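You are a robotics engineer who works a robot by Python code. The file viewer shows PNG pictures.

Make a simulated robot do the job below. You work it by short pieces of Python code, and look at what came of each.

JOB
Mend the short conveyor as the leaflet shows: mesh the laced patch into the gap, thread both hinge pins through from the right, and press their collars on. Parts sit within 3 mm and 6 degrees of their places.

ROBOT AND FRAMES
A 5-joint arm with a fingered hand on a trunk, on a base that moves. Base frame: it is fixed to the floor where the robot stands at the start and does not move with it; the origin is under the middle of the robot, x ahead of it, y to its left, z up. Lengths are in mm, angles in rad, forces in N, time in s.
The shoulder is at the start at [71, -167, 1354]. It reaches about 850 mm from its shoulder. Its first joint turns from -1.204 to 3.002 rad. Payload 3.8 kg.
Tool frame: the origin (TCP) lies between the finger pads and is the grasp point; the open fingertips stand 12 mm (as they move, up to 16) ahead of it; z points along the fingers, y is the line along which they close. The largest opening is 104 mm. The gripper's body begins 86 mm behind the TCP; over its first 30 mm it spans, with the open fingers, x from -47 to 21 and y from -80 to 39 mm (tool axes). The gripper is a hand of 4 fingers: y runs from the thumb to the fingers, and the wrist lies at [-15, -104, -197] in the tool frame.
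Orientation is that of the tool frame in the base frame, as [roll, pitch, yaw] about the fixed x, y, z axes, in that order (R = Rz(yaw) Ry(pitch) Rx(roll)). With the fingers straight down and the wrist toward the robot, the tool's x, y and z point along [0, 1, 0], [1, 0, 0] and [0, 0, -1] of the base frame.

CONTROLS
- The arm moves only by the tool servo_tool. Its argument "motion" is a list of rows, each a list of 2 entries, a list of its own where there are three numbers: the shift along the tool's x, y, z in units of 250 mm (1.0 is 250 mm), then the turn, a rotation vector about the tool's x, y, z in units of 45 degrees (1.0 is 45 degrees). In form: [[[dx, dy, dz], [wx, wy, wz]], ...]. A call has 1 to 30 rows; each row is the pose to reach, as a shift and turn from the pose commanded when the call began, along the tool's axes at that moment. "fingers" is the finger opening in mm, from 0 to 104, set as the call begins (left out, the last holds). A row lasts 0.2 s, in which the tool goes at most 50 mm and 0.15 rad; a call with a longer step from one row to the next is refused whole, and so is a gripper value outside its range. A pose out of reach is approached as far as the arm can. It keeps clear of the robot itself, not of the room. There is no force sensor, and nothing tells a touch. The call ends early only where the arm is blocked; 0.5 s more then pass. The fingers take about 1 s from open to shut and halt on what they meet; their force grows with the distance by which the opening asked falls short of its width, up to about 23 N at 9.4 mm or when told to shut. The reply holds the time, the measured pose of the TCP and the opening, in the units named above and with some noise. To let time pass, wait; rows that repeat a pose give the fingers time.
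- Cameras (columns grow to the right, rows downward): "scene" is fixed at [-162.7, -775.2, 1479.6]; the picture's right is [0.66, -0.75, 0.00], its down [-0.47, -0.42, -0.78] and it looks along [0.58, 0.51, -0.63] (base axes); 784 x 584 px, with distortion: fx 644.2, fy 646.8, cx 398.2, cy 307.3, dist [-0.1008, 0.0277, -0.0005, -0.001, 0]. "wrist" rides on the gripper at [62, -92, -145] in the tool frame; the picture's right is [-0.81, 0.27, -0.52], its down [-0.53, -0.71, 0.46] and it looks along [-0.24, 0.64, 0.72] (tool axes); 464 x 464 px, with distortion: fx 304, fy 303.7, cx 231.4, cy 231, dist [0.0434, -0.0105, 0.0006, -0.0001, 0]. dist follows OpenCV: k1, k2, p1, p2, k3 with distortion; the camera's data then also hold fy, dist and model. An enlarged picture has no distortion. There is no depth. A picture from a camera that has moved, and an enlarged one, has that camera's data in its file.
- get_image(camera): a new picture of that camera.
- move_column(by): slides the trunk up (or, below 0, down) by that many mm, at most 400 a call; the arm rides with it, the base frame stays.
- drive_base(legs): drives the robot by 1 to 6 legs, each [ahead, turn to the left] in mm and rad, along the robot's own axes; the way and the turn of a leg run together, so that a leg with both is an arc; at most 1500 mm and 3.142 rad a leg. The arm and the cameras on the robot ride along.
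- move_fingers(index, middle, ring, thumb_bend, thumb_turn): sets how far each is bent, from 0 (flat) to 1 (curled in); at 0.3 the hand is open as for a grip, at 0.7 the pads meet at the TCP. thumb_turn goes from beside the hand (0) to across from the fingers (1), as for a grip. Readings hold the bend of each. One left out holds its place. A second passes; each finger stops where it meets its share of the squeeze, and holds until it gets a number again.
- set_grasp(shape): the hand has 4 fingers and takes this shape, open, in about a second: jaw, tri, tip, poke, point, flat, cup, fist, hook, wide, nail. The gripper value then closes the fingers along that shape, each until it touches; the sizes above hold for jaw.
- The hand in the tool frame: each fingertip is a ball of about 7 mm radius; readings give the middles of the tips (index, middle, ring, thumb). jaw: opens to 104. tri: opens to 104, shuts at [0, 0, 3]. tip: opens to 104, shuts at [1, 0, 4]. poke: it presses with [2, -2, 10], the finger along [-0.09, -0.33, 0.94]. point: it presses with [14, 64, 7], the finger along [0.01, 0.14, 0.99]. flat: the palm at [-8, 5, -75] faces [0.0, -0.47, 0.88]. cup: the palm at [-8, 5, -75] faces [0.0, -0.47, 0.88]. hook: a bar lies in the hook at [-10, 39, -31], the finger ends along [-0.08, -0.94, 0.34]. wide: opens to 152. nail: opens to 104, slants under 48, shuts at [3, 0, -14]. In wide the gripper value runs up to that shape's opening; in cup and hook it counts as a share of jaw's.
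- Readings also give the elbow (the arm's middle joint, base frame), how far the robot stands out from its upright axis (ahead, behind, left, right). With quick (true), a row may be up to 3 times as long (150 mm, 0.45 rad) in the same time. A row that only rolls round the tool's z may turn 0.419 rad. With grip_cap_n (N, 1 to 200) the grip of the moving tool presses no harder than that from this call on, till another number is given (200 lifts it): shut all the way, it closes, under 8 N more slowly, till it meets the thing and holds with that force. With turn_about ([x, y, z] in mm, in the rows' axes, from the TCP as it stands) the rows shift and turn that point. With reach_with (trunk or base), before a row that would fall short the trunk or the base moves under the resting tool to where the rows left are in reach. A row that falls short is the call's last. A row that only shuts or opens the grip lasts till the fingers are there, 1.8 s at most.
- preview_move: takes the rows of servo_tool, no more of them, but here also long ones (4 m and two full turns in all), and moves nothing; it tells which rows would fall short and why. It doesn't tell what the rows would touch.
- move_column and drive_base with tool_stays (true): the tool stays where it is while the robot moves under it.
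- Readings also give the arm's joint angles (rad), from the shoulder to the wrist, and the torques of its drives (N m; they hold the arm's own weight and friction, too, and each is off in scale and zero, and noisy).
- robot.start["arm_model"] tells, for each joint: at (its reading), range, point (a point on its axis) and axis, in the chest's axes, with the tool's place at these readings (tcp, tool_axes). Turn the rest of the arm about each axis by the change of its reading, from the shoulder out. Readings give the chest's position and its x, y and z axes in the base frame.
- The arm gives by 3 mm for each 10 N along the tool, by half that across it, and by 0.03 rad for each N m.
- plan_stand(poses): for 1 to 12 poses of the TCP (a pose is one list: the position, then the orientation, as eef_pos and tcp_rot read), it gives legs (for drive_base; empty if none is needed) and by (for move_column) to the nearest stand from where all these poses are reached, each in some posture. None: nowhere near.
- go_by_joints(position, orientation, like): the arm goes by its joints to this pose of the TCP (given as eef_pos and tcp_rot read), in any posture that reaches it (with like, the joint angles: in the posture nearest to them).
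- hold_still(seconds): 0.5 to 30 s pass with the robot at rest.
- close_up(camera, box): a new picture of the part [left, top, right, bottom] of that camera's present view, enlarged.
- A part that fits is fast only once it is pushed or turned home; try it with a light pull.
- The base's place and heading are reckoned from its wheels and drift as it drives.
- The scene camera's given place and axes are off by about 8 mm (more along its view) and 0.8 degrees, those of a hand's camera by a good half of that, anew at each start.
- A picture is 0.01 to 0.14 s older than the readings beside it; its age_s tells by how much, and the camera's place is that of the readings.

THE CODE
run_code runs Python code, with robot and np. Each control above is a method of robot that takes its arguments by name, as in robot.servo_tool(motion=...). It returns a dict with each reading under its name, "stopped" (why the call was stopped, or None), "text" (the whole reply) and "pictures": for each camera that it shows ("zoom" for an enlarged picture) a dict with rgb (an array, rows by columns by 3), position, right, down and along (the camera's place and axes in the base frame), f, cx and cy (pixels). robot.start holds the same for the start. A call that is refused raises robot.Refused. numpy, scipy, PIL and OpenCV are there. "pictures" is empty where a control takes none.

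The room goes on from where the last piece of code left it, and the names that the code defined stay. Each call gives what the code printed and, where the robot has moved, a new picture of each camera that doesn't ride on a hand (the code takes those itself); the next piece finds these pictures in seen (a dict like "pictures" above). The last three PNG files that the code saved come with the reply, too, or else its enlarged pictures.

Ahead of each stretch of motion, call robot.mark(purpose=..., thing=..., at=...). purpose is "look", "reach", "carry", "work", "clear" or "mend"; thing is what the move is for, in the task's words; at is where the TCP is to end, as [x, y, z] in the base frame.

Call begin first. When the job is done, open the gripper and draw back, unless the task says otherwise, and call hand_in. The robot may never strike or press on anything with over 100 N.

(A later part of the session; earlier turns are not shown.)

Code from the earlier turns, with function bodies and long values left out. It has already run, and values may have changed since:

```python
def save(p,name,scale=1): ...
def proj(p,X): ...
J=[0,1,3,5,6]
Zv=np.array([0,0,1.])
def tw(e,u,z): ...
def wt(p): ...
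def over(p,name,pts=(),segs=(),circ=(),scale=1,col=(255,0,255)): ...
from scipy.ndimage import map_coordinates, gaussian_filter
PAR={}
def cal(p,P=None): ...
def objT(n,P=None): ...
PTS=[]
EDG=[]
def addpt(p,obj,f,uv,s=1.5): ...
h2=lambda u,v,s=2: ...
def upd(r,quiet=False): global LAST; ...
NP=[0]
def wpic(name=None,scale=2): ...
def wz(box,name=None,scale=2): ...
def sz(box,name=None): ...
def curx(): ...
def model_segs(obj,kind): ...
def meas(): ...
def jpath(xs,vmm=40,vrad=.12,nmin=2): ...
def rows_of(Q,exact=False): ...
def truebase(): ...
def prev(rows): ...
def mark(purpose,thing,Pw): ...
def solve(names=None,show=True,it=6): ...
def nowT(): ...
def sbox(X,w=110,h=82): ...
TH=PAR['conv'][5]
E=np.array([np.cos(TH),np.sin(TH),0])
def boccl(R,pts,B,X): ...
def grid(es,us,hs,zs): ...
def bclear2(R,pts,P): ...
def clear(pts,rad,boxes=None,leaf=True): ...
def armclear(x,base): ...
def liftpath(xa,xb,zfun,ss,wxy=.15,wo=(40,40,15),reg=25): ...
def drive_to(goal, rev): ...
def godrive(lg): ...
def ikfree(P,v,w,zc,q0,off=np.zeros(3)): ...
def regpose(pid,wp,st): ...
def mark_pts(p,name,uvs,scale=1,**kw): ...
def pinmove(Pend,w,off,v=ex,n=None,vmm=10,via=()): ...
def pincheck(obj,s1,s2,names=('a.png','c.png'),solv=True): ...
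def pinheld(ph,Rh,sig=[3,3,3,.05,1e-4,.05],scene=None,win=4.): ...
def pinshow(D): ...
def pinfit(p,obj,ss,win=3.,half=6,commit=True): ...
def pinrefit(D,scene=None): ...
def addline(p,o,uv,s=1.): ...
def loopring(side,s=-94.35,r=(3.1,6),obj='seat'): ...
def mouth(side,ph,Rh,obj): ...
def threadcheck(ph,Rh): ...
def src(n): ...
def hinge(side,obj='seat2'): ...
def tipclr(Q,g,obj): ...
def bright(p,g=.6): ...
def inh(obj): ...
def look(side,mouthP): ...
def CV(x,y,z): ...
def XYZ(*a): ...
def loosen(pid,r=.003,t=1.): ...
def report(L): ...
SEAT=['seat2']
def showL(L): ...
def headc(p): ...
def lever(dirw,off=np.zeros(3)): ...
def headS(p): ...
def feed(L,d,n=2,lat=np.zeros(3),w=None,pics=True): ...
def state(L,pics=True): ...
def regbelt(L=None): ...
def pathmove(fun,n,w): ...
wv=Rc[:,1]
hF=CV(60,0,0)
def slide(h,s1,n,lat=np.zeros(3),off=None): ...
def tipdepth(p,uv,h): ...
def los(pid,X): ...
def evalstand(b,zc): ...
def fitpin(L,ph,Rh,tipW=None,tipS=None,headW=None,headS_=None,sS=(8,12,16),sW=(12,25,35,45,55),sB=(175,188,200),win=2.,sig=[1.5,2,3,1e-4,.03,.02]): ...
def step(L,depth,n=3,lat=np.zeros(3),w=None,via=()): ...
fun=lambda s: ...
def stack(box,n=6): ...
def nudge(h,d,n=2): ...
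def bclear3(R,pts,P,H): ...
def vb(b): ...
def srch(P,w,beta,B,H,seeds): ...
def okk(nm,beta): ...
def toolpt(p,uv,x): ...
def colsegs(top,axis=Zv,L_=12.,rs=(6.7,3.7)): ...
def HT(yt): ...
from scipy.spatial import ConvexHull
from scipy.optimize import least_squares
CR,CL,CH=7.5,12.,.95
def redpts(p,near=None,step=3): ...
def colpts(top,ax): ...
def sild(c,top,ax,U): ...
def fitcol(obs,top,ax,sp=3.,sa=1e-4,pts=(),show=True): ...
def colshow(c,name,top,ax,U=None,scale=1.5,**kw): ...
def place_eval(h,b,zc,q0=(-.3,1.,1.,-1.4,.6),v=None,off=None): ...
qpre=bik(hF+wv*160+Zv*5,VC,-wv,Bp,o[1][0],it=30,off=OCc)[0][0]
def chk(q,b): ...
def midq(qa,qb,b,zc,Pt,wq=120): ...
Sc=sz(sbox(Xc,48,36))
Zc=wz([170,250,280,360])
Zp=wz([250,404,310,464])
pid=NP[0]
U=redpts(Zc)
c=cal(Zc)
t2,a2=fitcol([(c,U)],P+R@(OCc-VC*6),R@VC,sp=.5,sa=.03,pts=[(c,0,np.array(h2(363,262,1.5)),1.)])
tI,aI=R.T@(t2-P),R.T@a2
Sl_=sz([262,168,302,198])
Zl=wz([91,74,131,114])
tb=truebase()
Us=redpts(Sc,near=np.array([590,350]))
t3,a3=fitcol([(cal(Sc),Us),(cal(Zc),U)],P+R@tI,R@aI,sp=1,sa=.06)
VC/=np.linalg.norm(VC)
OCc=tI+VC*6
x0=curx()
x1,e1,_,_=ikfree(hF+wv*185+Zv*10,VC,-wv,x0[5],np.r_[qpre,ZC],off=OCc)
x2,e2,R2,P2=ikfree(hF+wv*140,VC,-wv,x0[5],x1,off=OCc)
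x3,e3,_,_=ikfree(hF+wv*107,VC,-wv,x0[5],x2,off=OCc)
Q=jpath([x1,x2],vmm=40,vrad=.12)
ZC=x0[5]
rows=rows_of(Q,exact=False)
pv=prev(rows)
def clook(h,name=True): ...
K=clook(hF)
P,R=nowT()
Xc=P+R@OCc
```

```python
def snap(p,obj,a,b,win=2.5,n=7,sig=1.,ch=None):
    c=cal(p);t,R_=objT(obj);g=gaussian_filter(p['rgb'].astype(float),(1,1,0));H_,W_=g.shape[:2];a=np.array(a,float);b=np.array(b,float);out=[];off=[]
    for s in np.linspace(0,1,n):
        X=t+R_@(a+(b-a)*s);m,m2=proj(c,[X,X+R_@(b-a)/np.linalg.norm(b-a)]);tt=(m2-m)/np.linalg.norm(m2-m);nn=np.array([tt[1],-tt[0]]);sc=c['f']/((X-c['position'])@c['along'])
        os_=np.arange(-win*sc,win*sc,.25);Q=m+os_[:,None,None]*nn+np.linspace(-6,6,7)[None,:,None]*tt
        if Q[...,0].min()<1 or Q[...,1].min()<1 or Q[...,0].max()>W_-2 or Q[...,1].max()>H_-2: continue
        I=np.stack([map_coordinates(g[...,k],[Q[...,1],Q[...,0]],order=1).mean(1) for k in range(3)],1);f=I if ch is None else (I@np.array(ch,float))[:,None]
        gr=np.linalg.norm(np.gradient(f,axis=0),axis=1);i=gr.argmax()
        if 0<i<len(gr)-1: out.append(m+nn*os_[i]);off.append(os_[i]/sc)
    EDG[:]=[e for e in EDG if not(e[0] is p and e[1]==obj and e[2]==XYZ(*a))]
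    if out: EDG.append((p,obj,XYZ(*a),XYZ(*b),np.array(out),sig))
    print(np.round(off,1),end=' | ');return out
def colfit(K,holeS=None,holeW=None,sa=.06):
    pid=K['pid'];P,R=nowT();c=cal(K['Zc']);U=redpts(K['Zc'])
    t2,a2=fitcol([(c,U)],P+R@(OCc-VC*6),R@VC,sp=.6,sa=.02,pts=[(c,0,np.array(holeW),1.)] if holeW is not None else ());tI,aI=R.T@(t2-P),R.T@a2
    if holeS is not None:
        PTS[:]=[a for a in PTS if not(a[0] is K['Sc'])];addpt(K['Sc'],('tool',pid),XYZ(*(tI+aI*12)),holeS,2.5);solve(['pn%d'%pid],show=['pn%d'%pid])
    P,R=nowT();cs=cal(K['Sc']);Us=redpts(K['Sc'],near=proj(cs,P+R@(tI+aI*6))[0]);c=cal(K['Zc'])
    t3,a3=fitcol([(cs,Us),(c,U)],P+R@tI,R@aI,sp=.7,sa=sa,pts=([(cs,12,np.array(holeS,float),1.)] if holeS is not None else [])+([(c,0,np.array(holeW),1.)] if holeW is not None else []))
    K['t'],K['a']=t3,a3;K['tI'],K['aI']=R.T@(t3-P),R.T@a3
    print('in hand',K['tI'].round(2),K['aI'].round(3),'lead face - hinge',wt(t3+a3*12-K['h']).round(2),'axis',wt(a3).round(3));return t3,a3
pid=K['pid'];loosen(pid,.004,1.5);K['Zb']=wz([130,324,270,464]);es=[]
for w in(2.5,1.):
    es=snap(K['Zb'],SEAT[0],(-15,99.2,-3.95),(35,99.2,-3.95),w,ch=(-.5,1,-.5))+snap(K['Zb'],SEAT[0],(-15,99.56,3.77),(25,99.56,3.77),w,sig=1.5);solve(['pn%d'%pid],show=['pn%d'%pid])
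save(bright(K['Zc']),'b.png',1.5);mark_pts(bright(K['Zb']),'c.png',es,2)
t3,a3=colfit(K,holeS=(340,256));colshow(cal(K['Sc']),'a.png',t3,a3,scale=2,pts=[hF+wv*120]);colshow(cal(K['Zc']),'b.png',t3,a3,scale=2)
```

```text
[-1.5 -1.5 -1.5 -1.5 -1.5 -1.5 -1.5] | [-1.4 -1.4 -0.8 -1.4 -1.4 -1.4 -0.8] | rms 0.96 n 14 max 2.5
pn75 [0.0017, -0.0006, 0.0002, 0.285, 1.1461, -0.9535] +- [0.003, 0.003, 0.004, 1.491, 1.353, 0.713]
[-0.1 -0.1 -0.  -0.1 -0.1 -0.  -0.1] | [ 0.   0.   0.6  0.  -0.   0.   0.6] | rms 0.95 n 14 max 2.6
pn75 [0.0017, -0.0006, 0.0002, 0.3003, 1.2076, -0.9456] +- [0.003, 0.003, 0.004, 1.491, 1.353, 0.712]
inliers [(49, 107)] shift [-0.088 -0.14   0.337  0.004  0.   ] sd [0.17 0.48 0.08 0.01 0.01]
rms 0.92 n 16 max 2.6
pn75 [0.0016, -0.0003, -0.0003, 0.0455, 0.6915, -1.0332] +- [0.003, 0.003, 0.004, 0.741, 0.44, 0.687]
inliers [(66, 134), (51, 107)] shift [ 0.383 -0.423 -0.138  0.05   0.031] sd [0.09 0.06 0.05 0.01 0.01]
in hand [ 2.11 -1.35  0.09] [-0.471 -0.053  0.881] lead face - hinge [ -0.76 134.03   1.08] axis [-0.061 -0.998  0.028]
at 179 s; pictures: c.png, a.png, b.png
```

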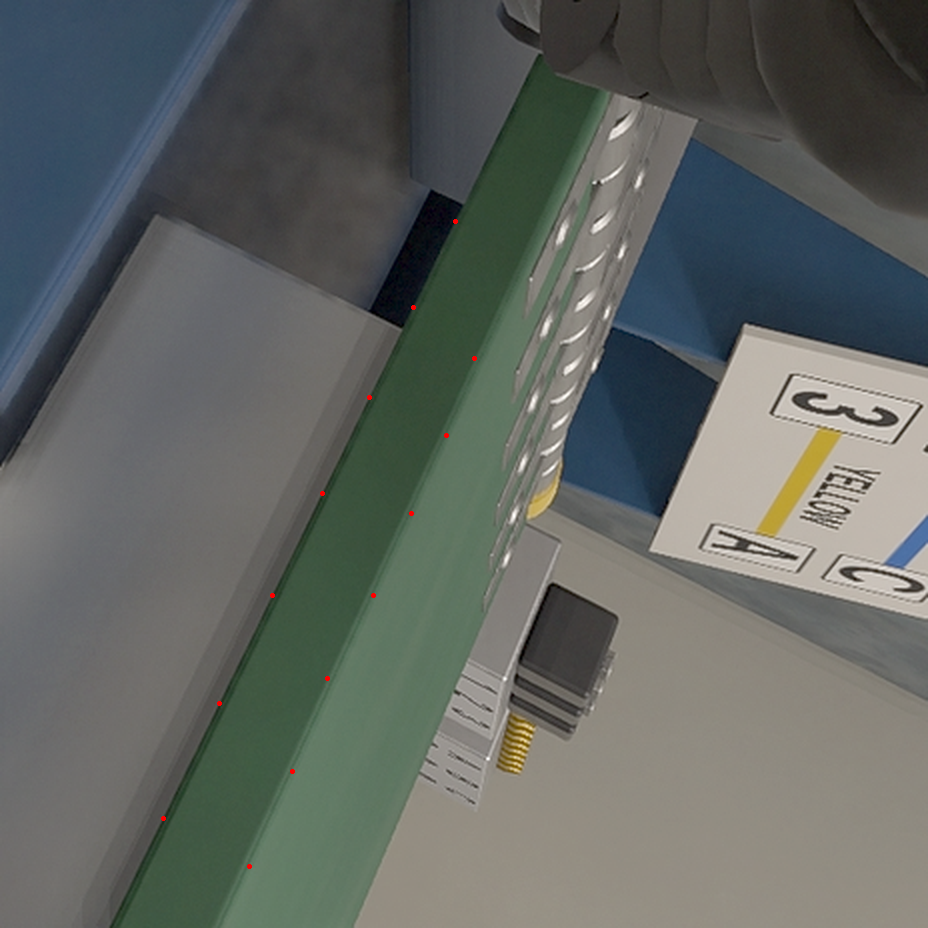

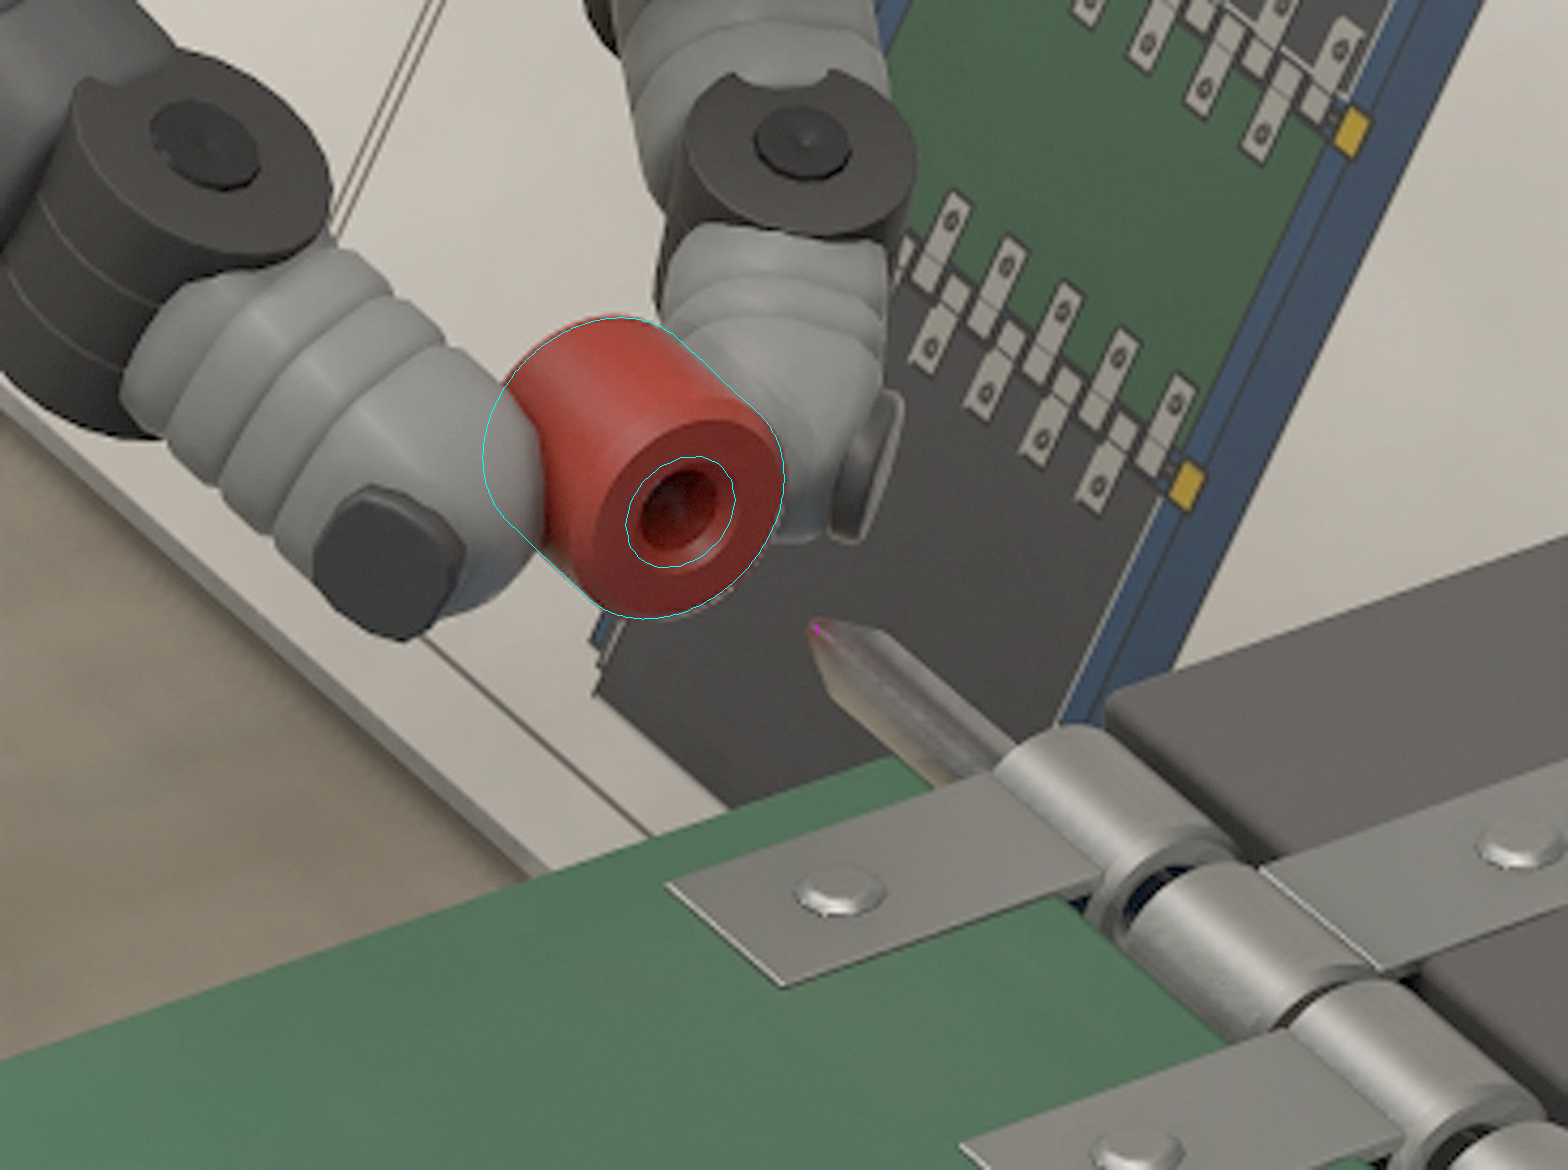

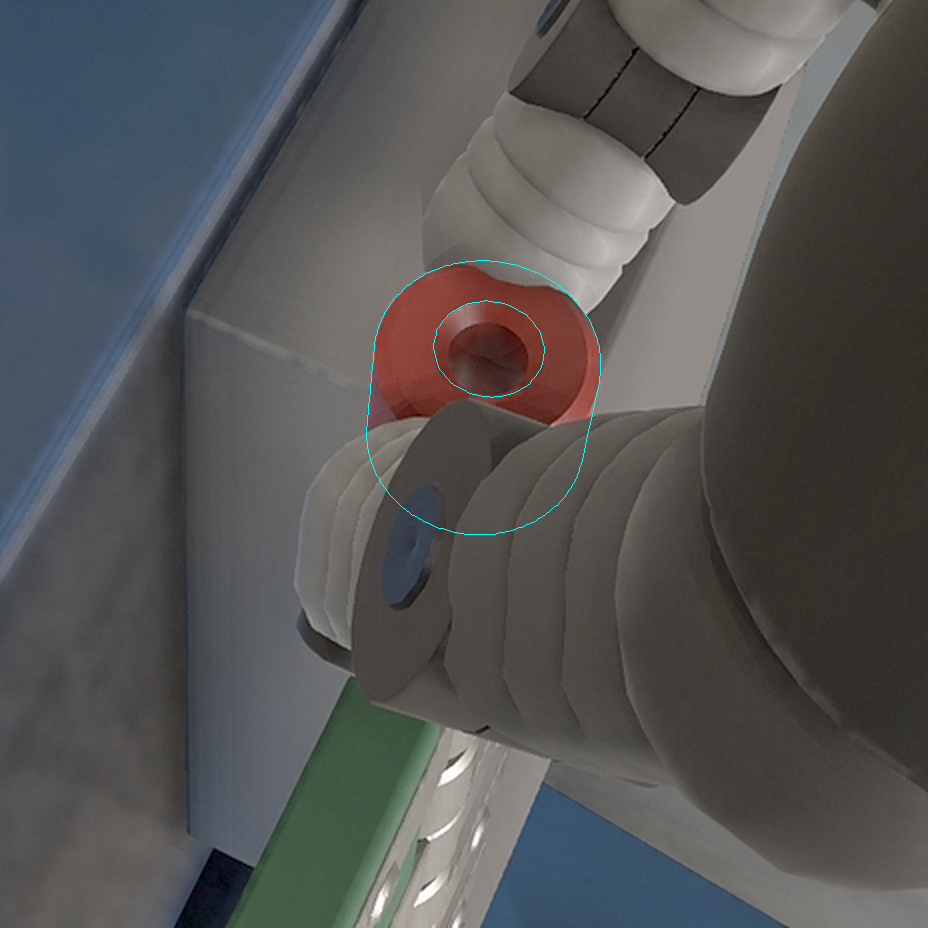

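```python
def stackS(box,n=4):
    ps=[sz(box) for _ in range(n)];q=dict(ps[0]);q['rgb']=np.mean([p['rgb'].astype(float) for p in ps],0);return q
S2=stackS(sbox(PAR['col2'][:3],48,36));c2=cal(S2);U2=redpts(S2)
def f(v):
    global CR,CL
    CR,CL=v[2],v[3];return sild(c2,PAR['col2'][:3]+c2['right']*v[0]+c2['down']*v[1],-Zv,U2)
o_=least_squares(f,[0,0,7.5,12.],loss='cauchy',f_scale=.7);print('dims from scene',o_.x.round(2),np.median(np.abs(o_.fun)));CR,CL=7.5,12.
tt,aa=fitcol([(c2,U2)],PAR['col2'][:3],-Zv,sp=.7,sa=.06);print(wt(aa).round(3))
Ss=stackS(sbox(hF+wv*122,48,36));cs=cal(Ss);Us=redpts(Ss,near=proj(cs,t3)[0],step=2)
def ringpts(c,ctr,ax,r_,angs,win=.6,sign=0):
    g=gaussian_filter(c['rgb'].astype(float)[...,0],1.);v=c['position']-ctr;x=np.cross(ax,v);x/=np.linalg.norm(x);y=np.cross(x,ax);out=[]
    for t in np.radians(angs):
        d=x*np.cos(t)+y*np.sin(t);rs=r_+np.linspace(-win,win,41);uv=proj(c,ctr+np.outer(rs,d));f_=map_coordinates(g,[uv[:,1],uv[:,0]],order=1);gr=np.gradient(f_);gr=np.abs(gr) if sign==0 else gr*sign;i=gr.argmax()
        if 0<i<40: out.append(uv[i])
    return np.array(out)
rp=ringpts(cs,t3+a3*12,a3,6.55,np.arange(20,161,7),sign=1);print(len(rp))
def ringres(c,ctr,ax,r_,U):
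    x=np.cross(ax,[.3,.5,.1]);x/=np.linalg.norm(x);y=np.cross(ax,x);A=np.linspace(0,2*np.pi,97)[:-1];eq=ConvexHull(proj(c,ctr+r_*(np.outer(np.cos(A),x)+np.outer(np.sin(A),y)))).equations;return (U@eq[:,:2].T+eq[:,2]).max(1)
for dims in((7.5,12.),tuple(o_.x[2:])):
    CR,CL=dims;k=np.abs(sild(cs,t3,a3,Us))<3.5
    def f(v):
        a=a3+E*v[2]+Zv*v[3];a/=np.linalg.norm(a);t=t3+cs['right']*v[0]+cs['down']*v[1];return np.r_[sild(cs,t,a,Us[k]),ringres(cs,t+a*CL,a,6.55,rp)]
    o2=least_squares(f,np.zeros(4),loss='cauchy',f_scale=.6,x_scale=[1,1,.1,.1]);print(dims,wt(a3+E*o2.x[2]+Zv*o2.x[3]).round(3),np.median(np.abs(o2.fun)).round(2))
CR,CL=7.5,12.
mark_pts(bright(Ss),'a.png',list(rp)+list(Us[k][::3]),2)
```

```text
dims from scene [-0.22  0.1   7.43 12.96] 0.23603038891712913
inliers [(85, 149)] shift [-1.362 -0.377 -0.42   0.099 -0.138] sd [0.5  0.22 0.43 0.02 0.02]
[ 0.131  0.103 -0.986]
4
(7.5, 12.0) [-0.056 -0.998  0.037] 0.74
(np.float64(7.43238038239877), np.float64(12.959654805344208)) [-0.003 -0.998 -0.011] 0.12
at 179 s; pictures: a.png
```

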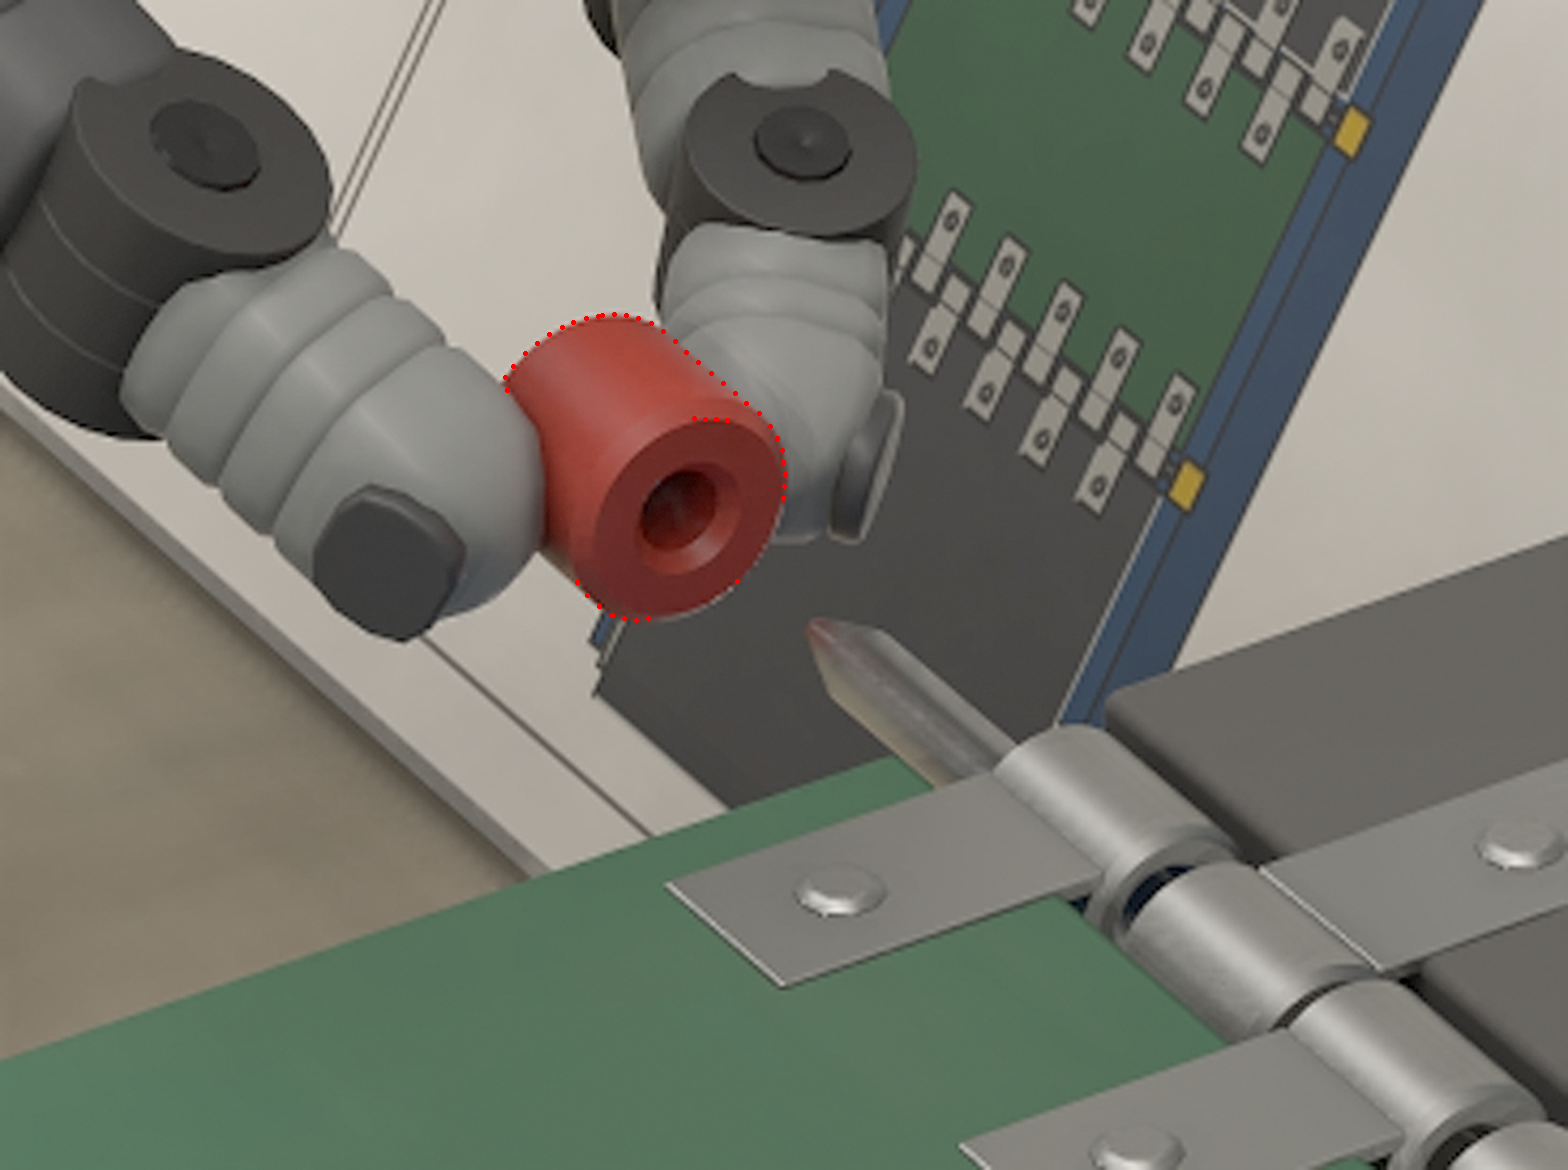

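```python
CR,CL=7.45,13.
def colfit(K,holeS=None,holeW=None,sa=.03):
    pid=K['pid'];P,R=nowT();c=cal(K['Zc']);U=redpts(K['Zc'])
    t2,a2=fitcol([(c,U)],P+R@(OCc-VC*CL/2),R@VC,sp=.6,sa=.02,pts=[(c,0,np.array(holeW),1.)] if holeW is not None else ());tI,aI=R.T@(t2-P),R.T@a2
    if holeS is not None:
        PTS[:]=[a for a in PTS if not(a[0] is K['Sc'])];addpt(K['Sc'],('tool',pid),XYZ(*(tI+aI*CL)),holeS,2.);solve(['pn%d'%pid],show=['pn%d'%pid])
    P,R=nowT();cs=cal(K['Sc']);Us=redpts(K['Sc'],near=proj(cs,P+R@(tI+aI*6))[0]);c=cal(K['Zc'])
    t3,a3=fitcol([(cs,Us),(c,U)],P+R@tI,R@aI,sp=.7,sa=sa,pts=([(cs,CL,np.array(holeS,float),1.)] if holeS is not None else [])+([(c,0,np.array(holeW),1.)] if holeW is not None else []))
    K['t'],K['a']=t3,a3;K['tI'],K['aI']=R.T@(t3-P),R.T@a3
    print('in hand',K['tI'].round(2),K['aI'].round(3),'lead face - hinge',wt(t3+a3*CL-K['h']).round(2),'axis',wt(a3).round(3));return t3,a3
OCc=tI+VC*CL/2
t3,a3=colfit(K,holeS=h2(689,519.5),holeW=h2(490,350))
VC=K['aI'];OCc=K['tI']+VC*CL/2
PIN=tw(.35,0,-.5)
def cmove(K,s,n=3,lat=PIN,**kw):
    """leading face of the collar to s on the hinge axis"""
    rows,Q=pinmove(K['h']+wv*s+lat,-wv,K['tI']+K['aI']*CL,v=K['aI'],n=n);P0,_=meas();r=upd(robot.servo_tool(motion=rows,**kw),True)
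    print('t',r['time_s'],r['stopped'],'moved',wt(meas()[0]-P0).round(1),'gap',r['finger_gap'],[r['fingertips'][i] for i in (0,3)],np.array(r['joint torques'])[J])
    K2=clook(K['h']);K2['tI'],K2['aI']=K['tI'],K['aI'];return K2
def creg(K):
    pid=K['pid'];loosen(pid,.004,1.5);K['Zb']=wz([130,324,270,464]);ob,a,b=(SEAT[0],-15,35) if K['h'] is hF else ('conv',-135,-85)
    for w in(2.5,1.):
        es=snap(K['Zb'],ob,(a,99.2,-3.95),(b,99.2,-3.95),w,ch=(-.5,1,-.5) if ob!='conv' else None)+snap(K['Zb'],ob,(a,99.56,3.77),(b-10,99.56,3.77),w,sig=1.5);solve(['pn%d'%pid],show=False)
    print();return es
def headu(K):
    c=headc(K['Sh'])[0];return tipdepth(K['Sh'],c,K['h'])
print('head',headu(K))
mark('work','first collar',hF+wv*108)
K=cmove(K,121.5);es=creg(K);print('head',headu(K))
save(bright(K['Sc']),'a.png',2);mark_pts(bright(K['Zb']),'b.png',es,1.5);save(bright(K['Zc']),'c.png',2)
```

```text
inliers [(51, 107)] shift [-0.019  0.092  0.349  0.009  0.008] sd [0.15 0.46 0.08 0.01 0.01]
rms 0.93 n 16 max 2.7
pn75 [0.0016, -0.0003, -0.0003, 0.1253, 0.4797, -1.058] +- [0.003, 0.003, 0.004, 0.721, 0.386, 0.686]
inliers [(92, 134), (51, 107)] shift [-0.079  0.257  0.062 -0.014 -0.007] sd [0.06 0.06 0.04 0.01 0.01]
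in hand [ 2.35 -1.99 -0.66] [-0.448  0.009  0.894] lead face - hinge [ -0.55 133.61   0.86] axis [-0.003 -1.    -0.006]
head (np.float64(-102.7), np.float64(0.26))
n 3 end [  -0.2     0.84    1.04   -1.66    0.84 1383.5 ] marg 0.34 z [-0.05 -0.89 -0.45]
t 179.4 None moved [  0.2 -11.   -1.4] gap 9.1 [[0.8, 9.7, 4.3], [1.1, -14.0, 3.1]] [ 1.57 10.95  1.55 -0.45  0.06]
[1.  0.9 0.9 1.  0.9 1.  1. ] | [ 1.   1.1  1.   1.   1.   1.  -1.8] | [-0.1 -0.1 -0.  -0.  -0.   0.   0.1] | [0.1 0.1 0.1 0.1 0.  0.  0.1] | 
head (np.float64(-102.7), np.float64(0.26))
at 179 s; pictures: scene, a.png, b.png, c.png
```

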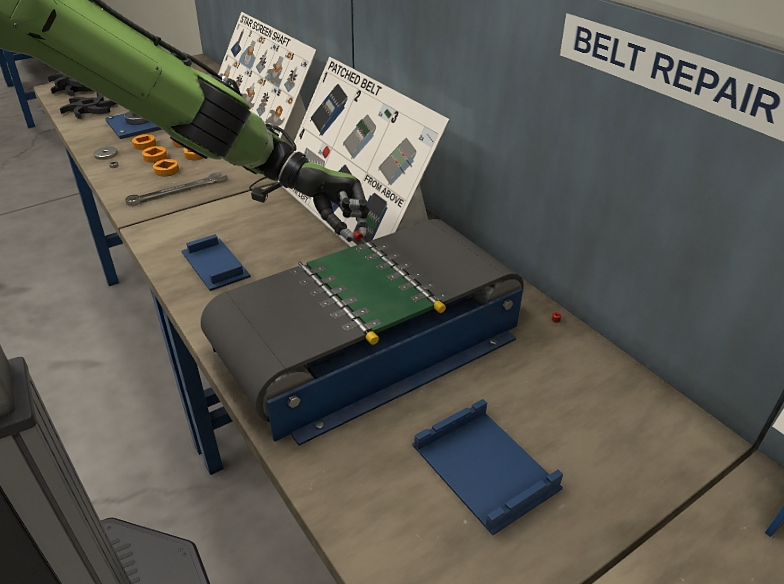

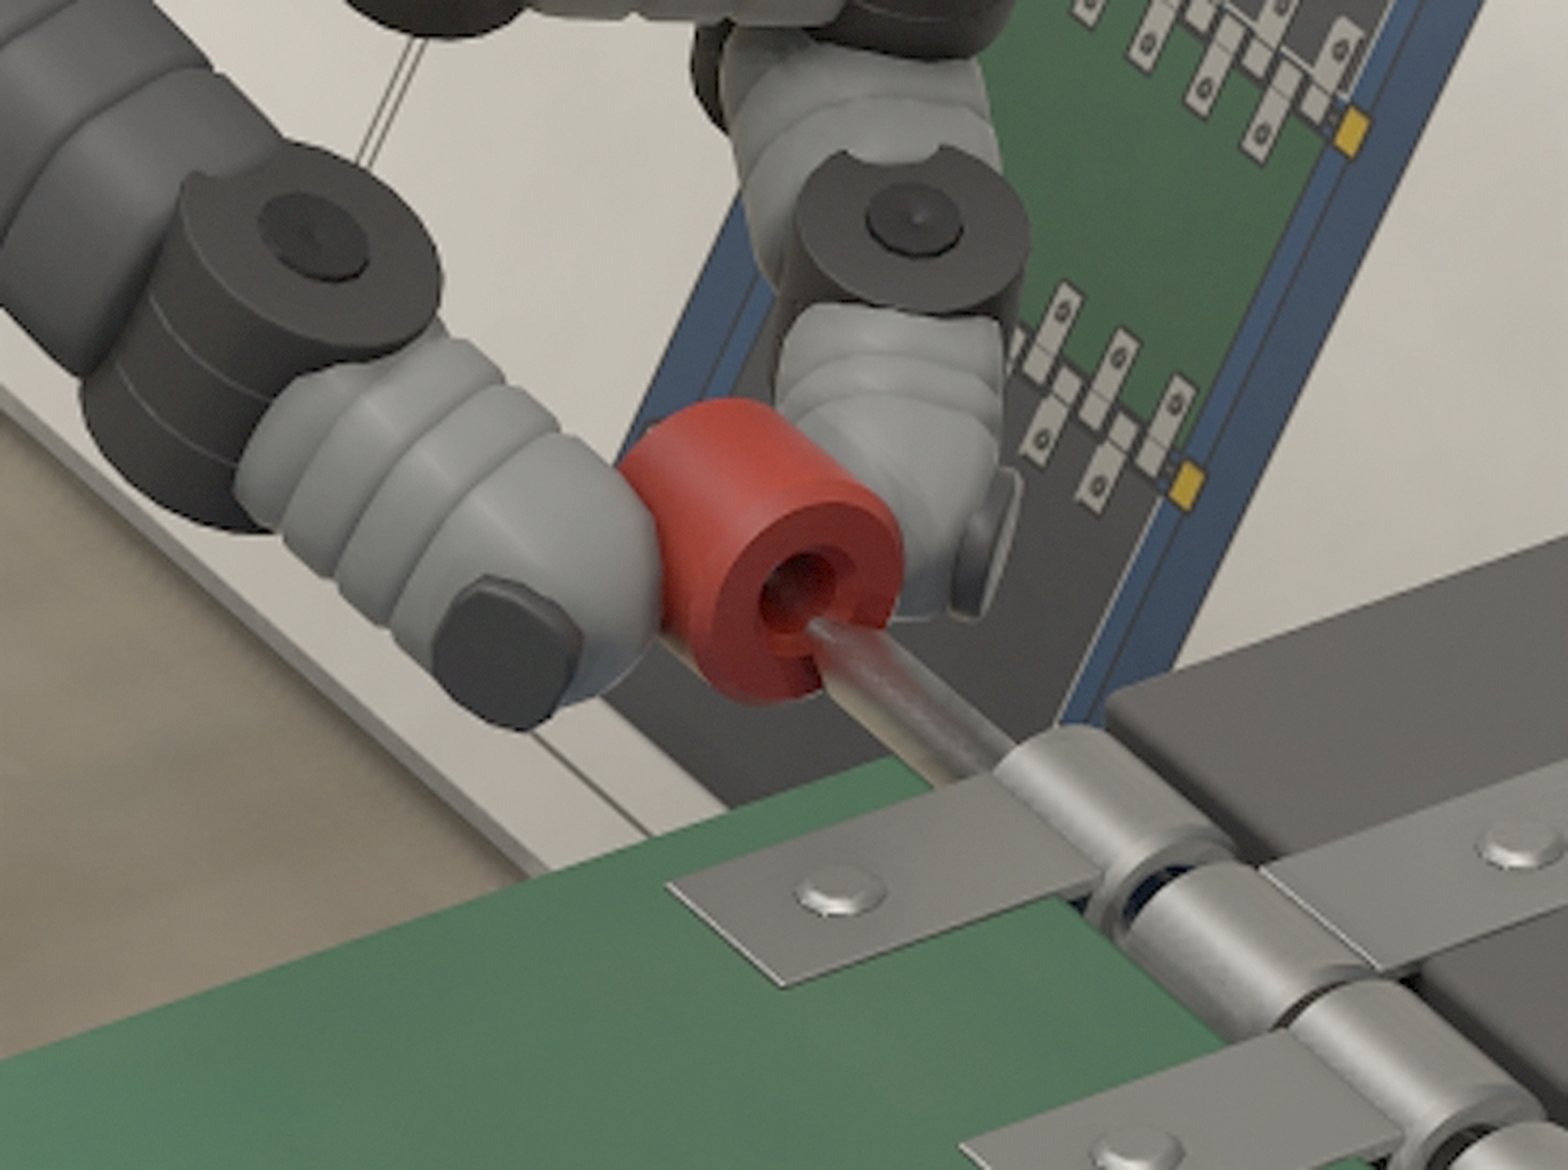

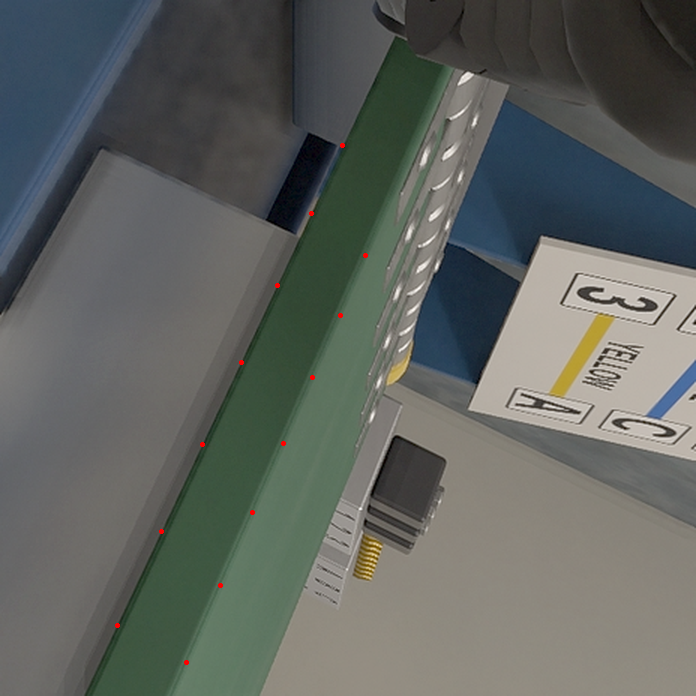

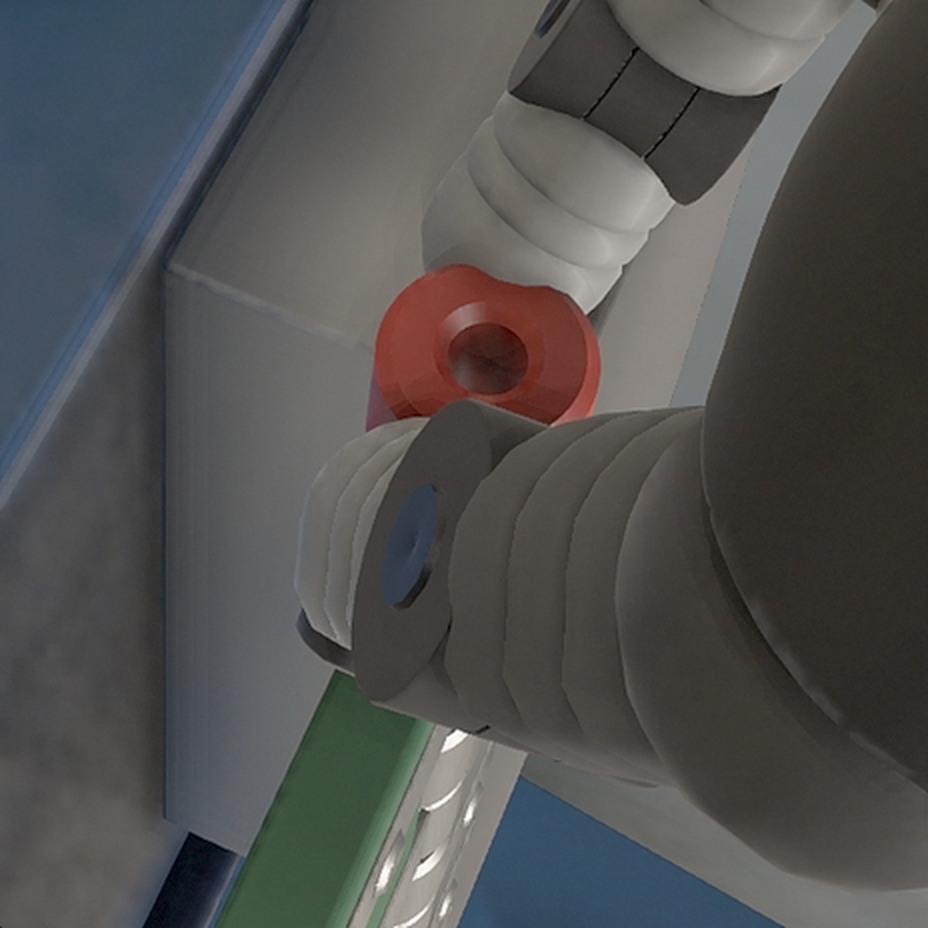

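```python
t3,a3=colfit(K,holeS=h2(807.5,603.5),holeW=h2(490,350),sa=.015)
K=cmove(K,115,n=3);es=creg(K);print('head',headu(K))
save(bright(K['Sc']),'a.png',2);save(bright(K['Zc']),'c.png',2)
```

```text
inliers [(49, 108)] shift [-0.001 -0.007 -0.046  0.012  0.007] sd [0.15 0.46 0.07 0.01 0.01]
rms 0.25 n 16 max 0.5
pn76 [-0.001, -0.0001, -0.0001, 0.1686, -0.0241, 0.7716] +- [0.004, 0.003, 0.004, 0.715, 0.37, 0.659]
inliers [(80, 160), (49, 108)] shift [ 0.018  0.214  0.049 -0.005 -0.004] sd [0.07 0.06 0.04 0.01 0.01]
in hand [ 2.44 -2.03 -0.85] [-0.453  0.002  0.892] lead face - hinge [  0.77 122.34   0.49] axis [-0.004 -1.     0.011]
n 3 end [  -0.24    0.85    1.08   -1.66    0.89 1383.5 ] marg 0.35 z [-0.03 -0.89 -0.45]
t 180.3 None moved [ 1.1 -7.7 -0.5] gap 9.2 [[0.8, 9.7, 4.3], [1.1, -14.0, 3.1]] [ 1.2  11.38  2.02 -0.44  0.09]
[-1.8 -1.8 -1.8 -1.8 -1.8 -1.8 -1.8] | [-1.7 -1.1 -1.7 -1.7 -1.8 -1.8 -1.8] | [-0.  -0.1 -0.  -0.   0.  -0.  -0. ] | [-0.   0.6 -0.   0.  -0.  -0.  -0.1] | 
head (np.float64(-102.78), np.float64(0.24))
at 180 s; pictures: scene, a.png, c.png
```

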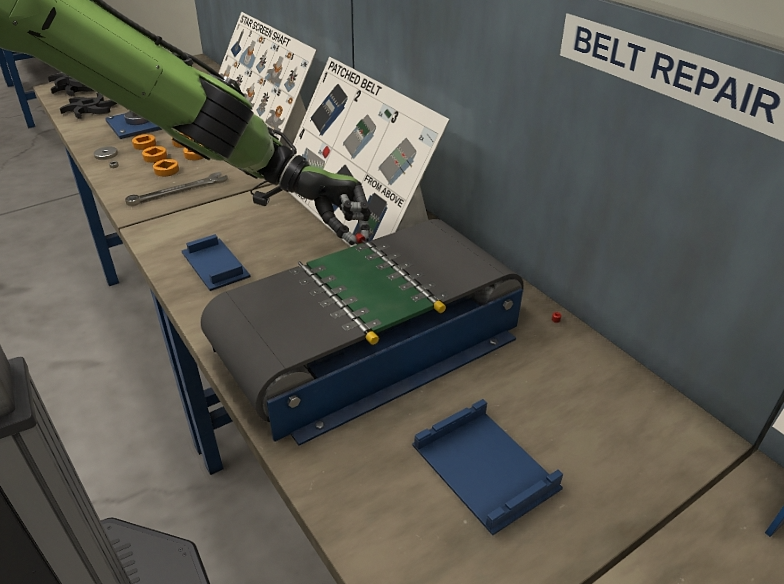

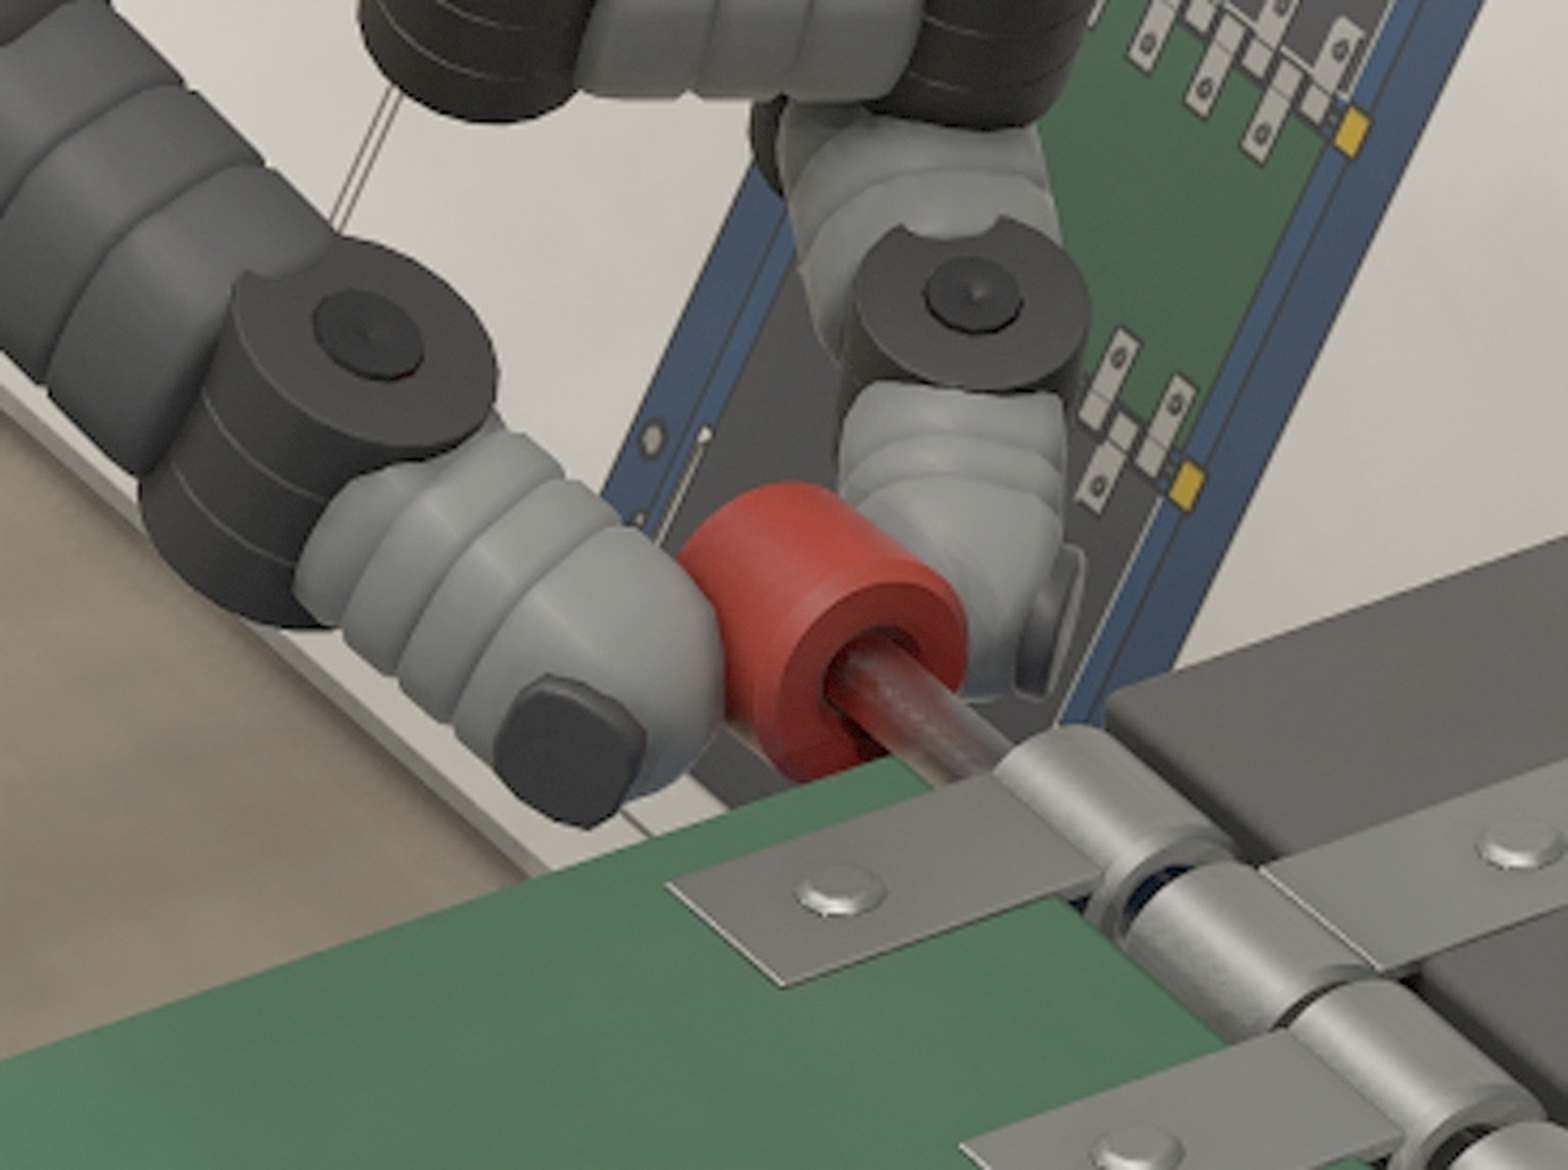

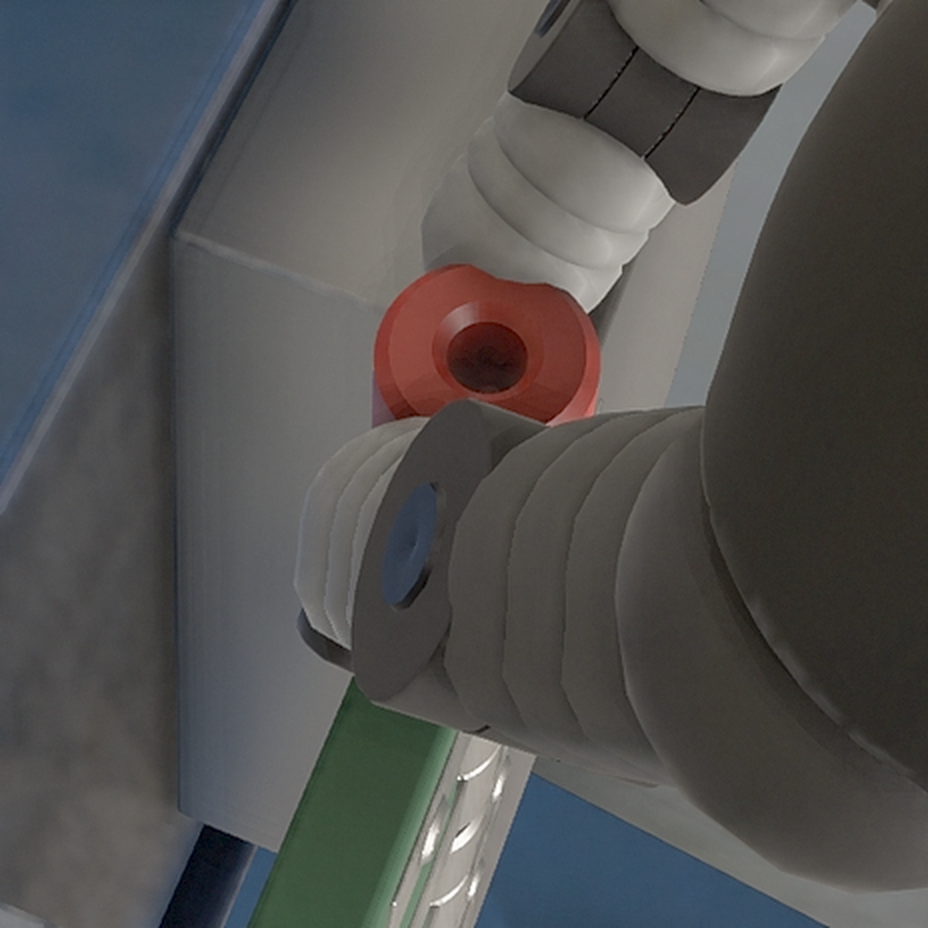

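```python
t3,a3=colfit(K,holeS=h2(872,684),holeW=h2(488,349),sa=.04)
def cpush(K,d,n=2,lat=np.zeros(3),w=None,**kw):
    P,R=nowT();off=K['tI']+K['aI']*CL/2;rows,Q=pinmove(P+R@off-wv*d+lat,R@K['aI'] if w is None else w,off,v=K['aI'],n=n);P0,_=meas();r=upd(robot.servo_tool(motion=rows,**kw),True)
    print('t',r['time_s'],r['stopped'],'moved',wt(meas()[0]-P0).round(1),'gap',r['finger_gap'],[r['fingertips'][i] for i in (0,3)],np.array(r['joint torques'])[J])
    K2=clook(K['h']);K2['tI'],K2['aI']=K['tI'],K['aI'];print('head',headu(K2));save(bright(K2['Sc']),'a.png',2);save(bright(K2['Zc']),'c.png',2);return K2
c_=t3+a3*CL/2-hF;print('centre off',wt(c_).round(2))
lat=(PIN-(c_-wv*(c_@wv)))*.6
K=cpush(K,4,lat=lat)
```

```text
inliers [(46, 104)] shift [-0.005  0.154 -0.036  0.027 -0.002] sd [0.16 0.47 0.08 0.01 0.02]
rms 0.73 n 16 max 2.8
pn77 [0.0022, 0.0014, 0.0002, 0.5756, -0.5439, -1.4296] +- [0.004, 0.003, 0.004, 0.712, 0.362, 0.639]
inliers [(67, 152), (46, 104)] shift [-0.047  0.057 -0.017  0.004 -0.001] sd [0.08 0.08 0.05 0.01 0.01]
in hand [ 2.49 -2.09 -0.81] [-0.472 -0.006  0.881] lead face - hinge [  0.35 114.56  -0.95] axis [-0.009 -1.     0.02 ]
centre off [  0.41 121.06  -1.09]
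n 2 end [  -0.25    0.85    1.08   -1.66    0.91 1383.5 ] marg 0.35 z [-0.03 -0.89 -0.46]
t 181.7 None moved [ 1.  -5.1  0.3] gap 10.1 [[0.8, 9.7, 4.3], [1.1, -14.0, 3.1]] [ 0.75 11.44  1.35 -0.29  0.11]
head (np.float64(-103.68), np.float64(0.47))
at 182 s; pictures: scene, a.png, c.png
```

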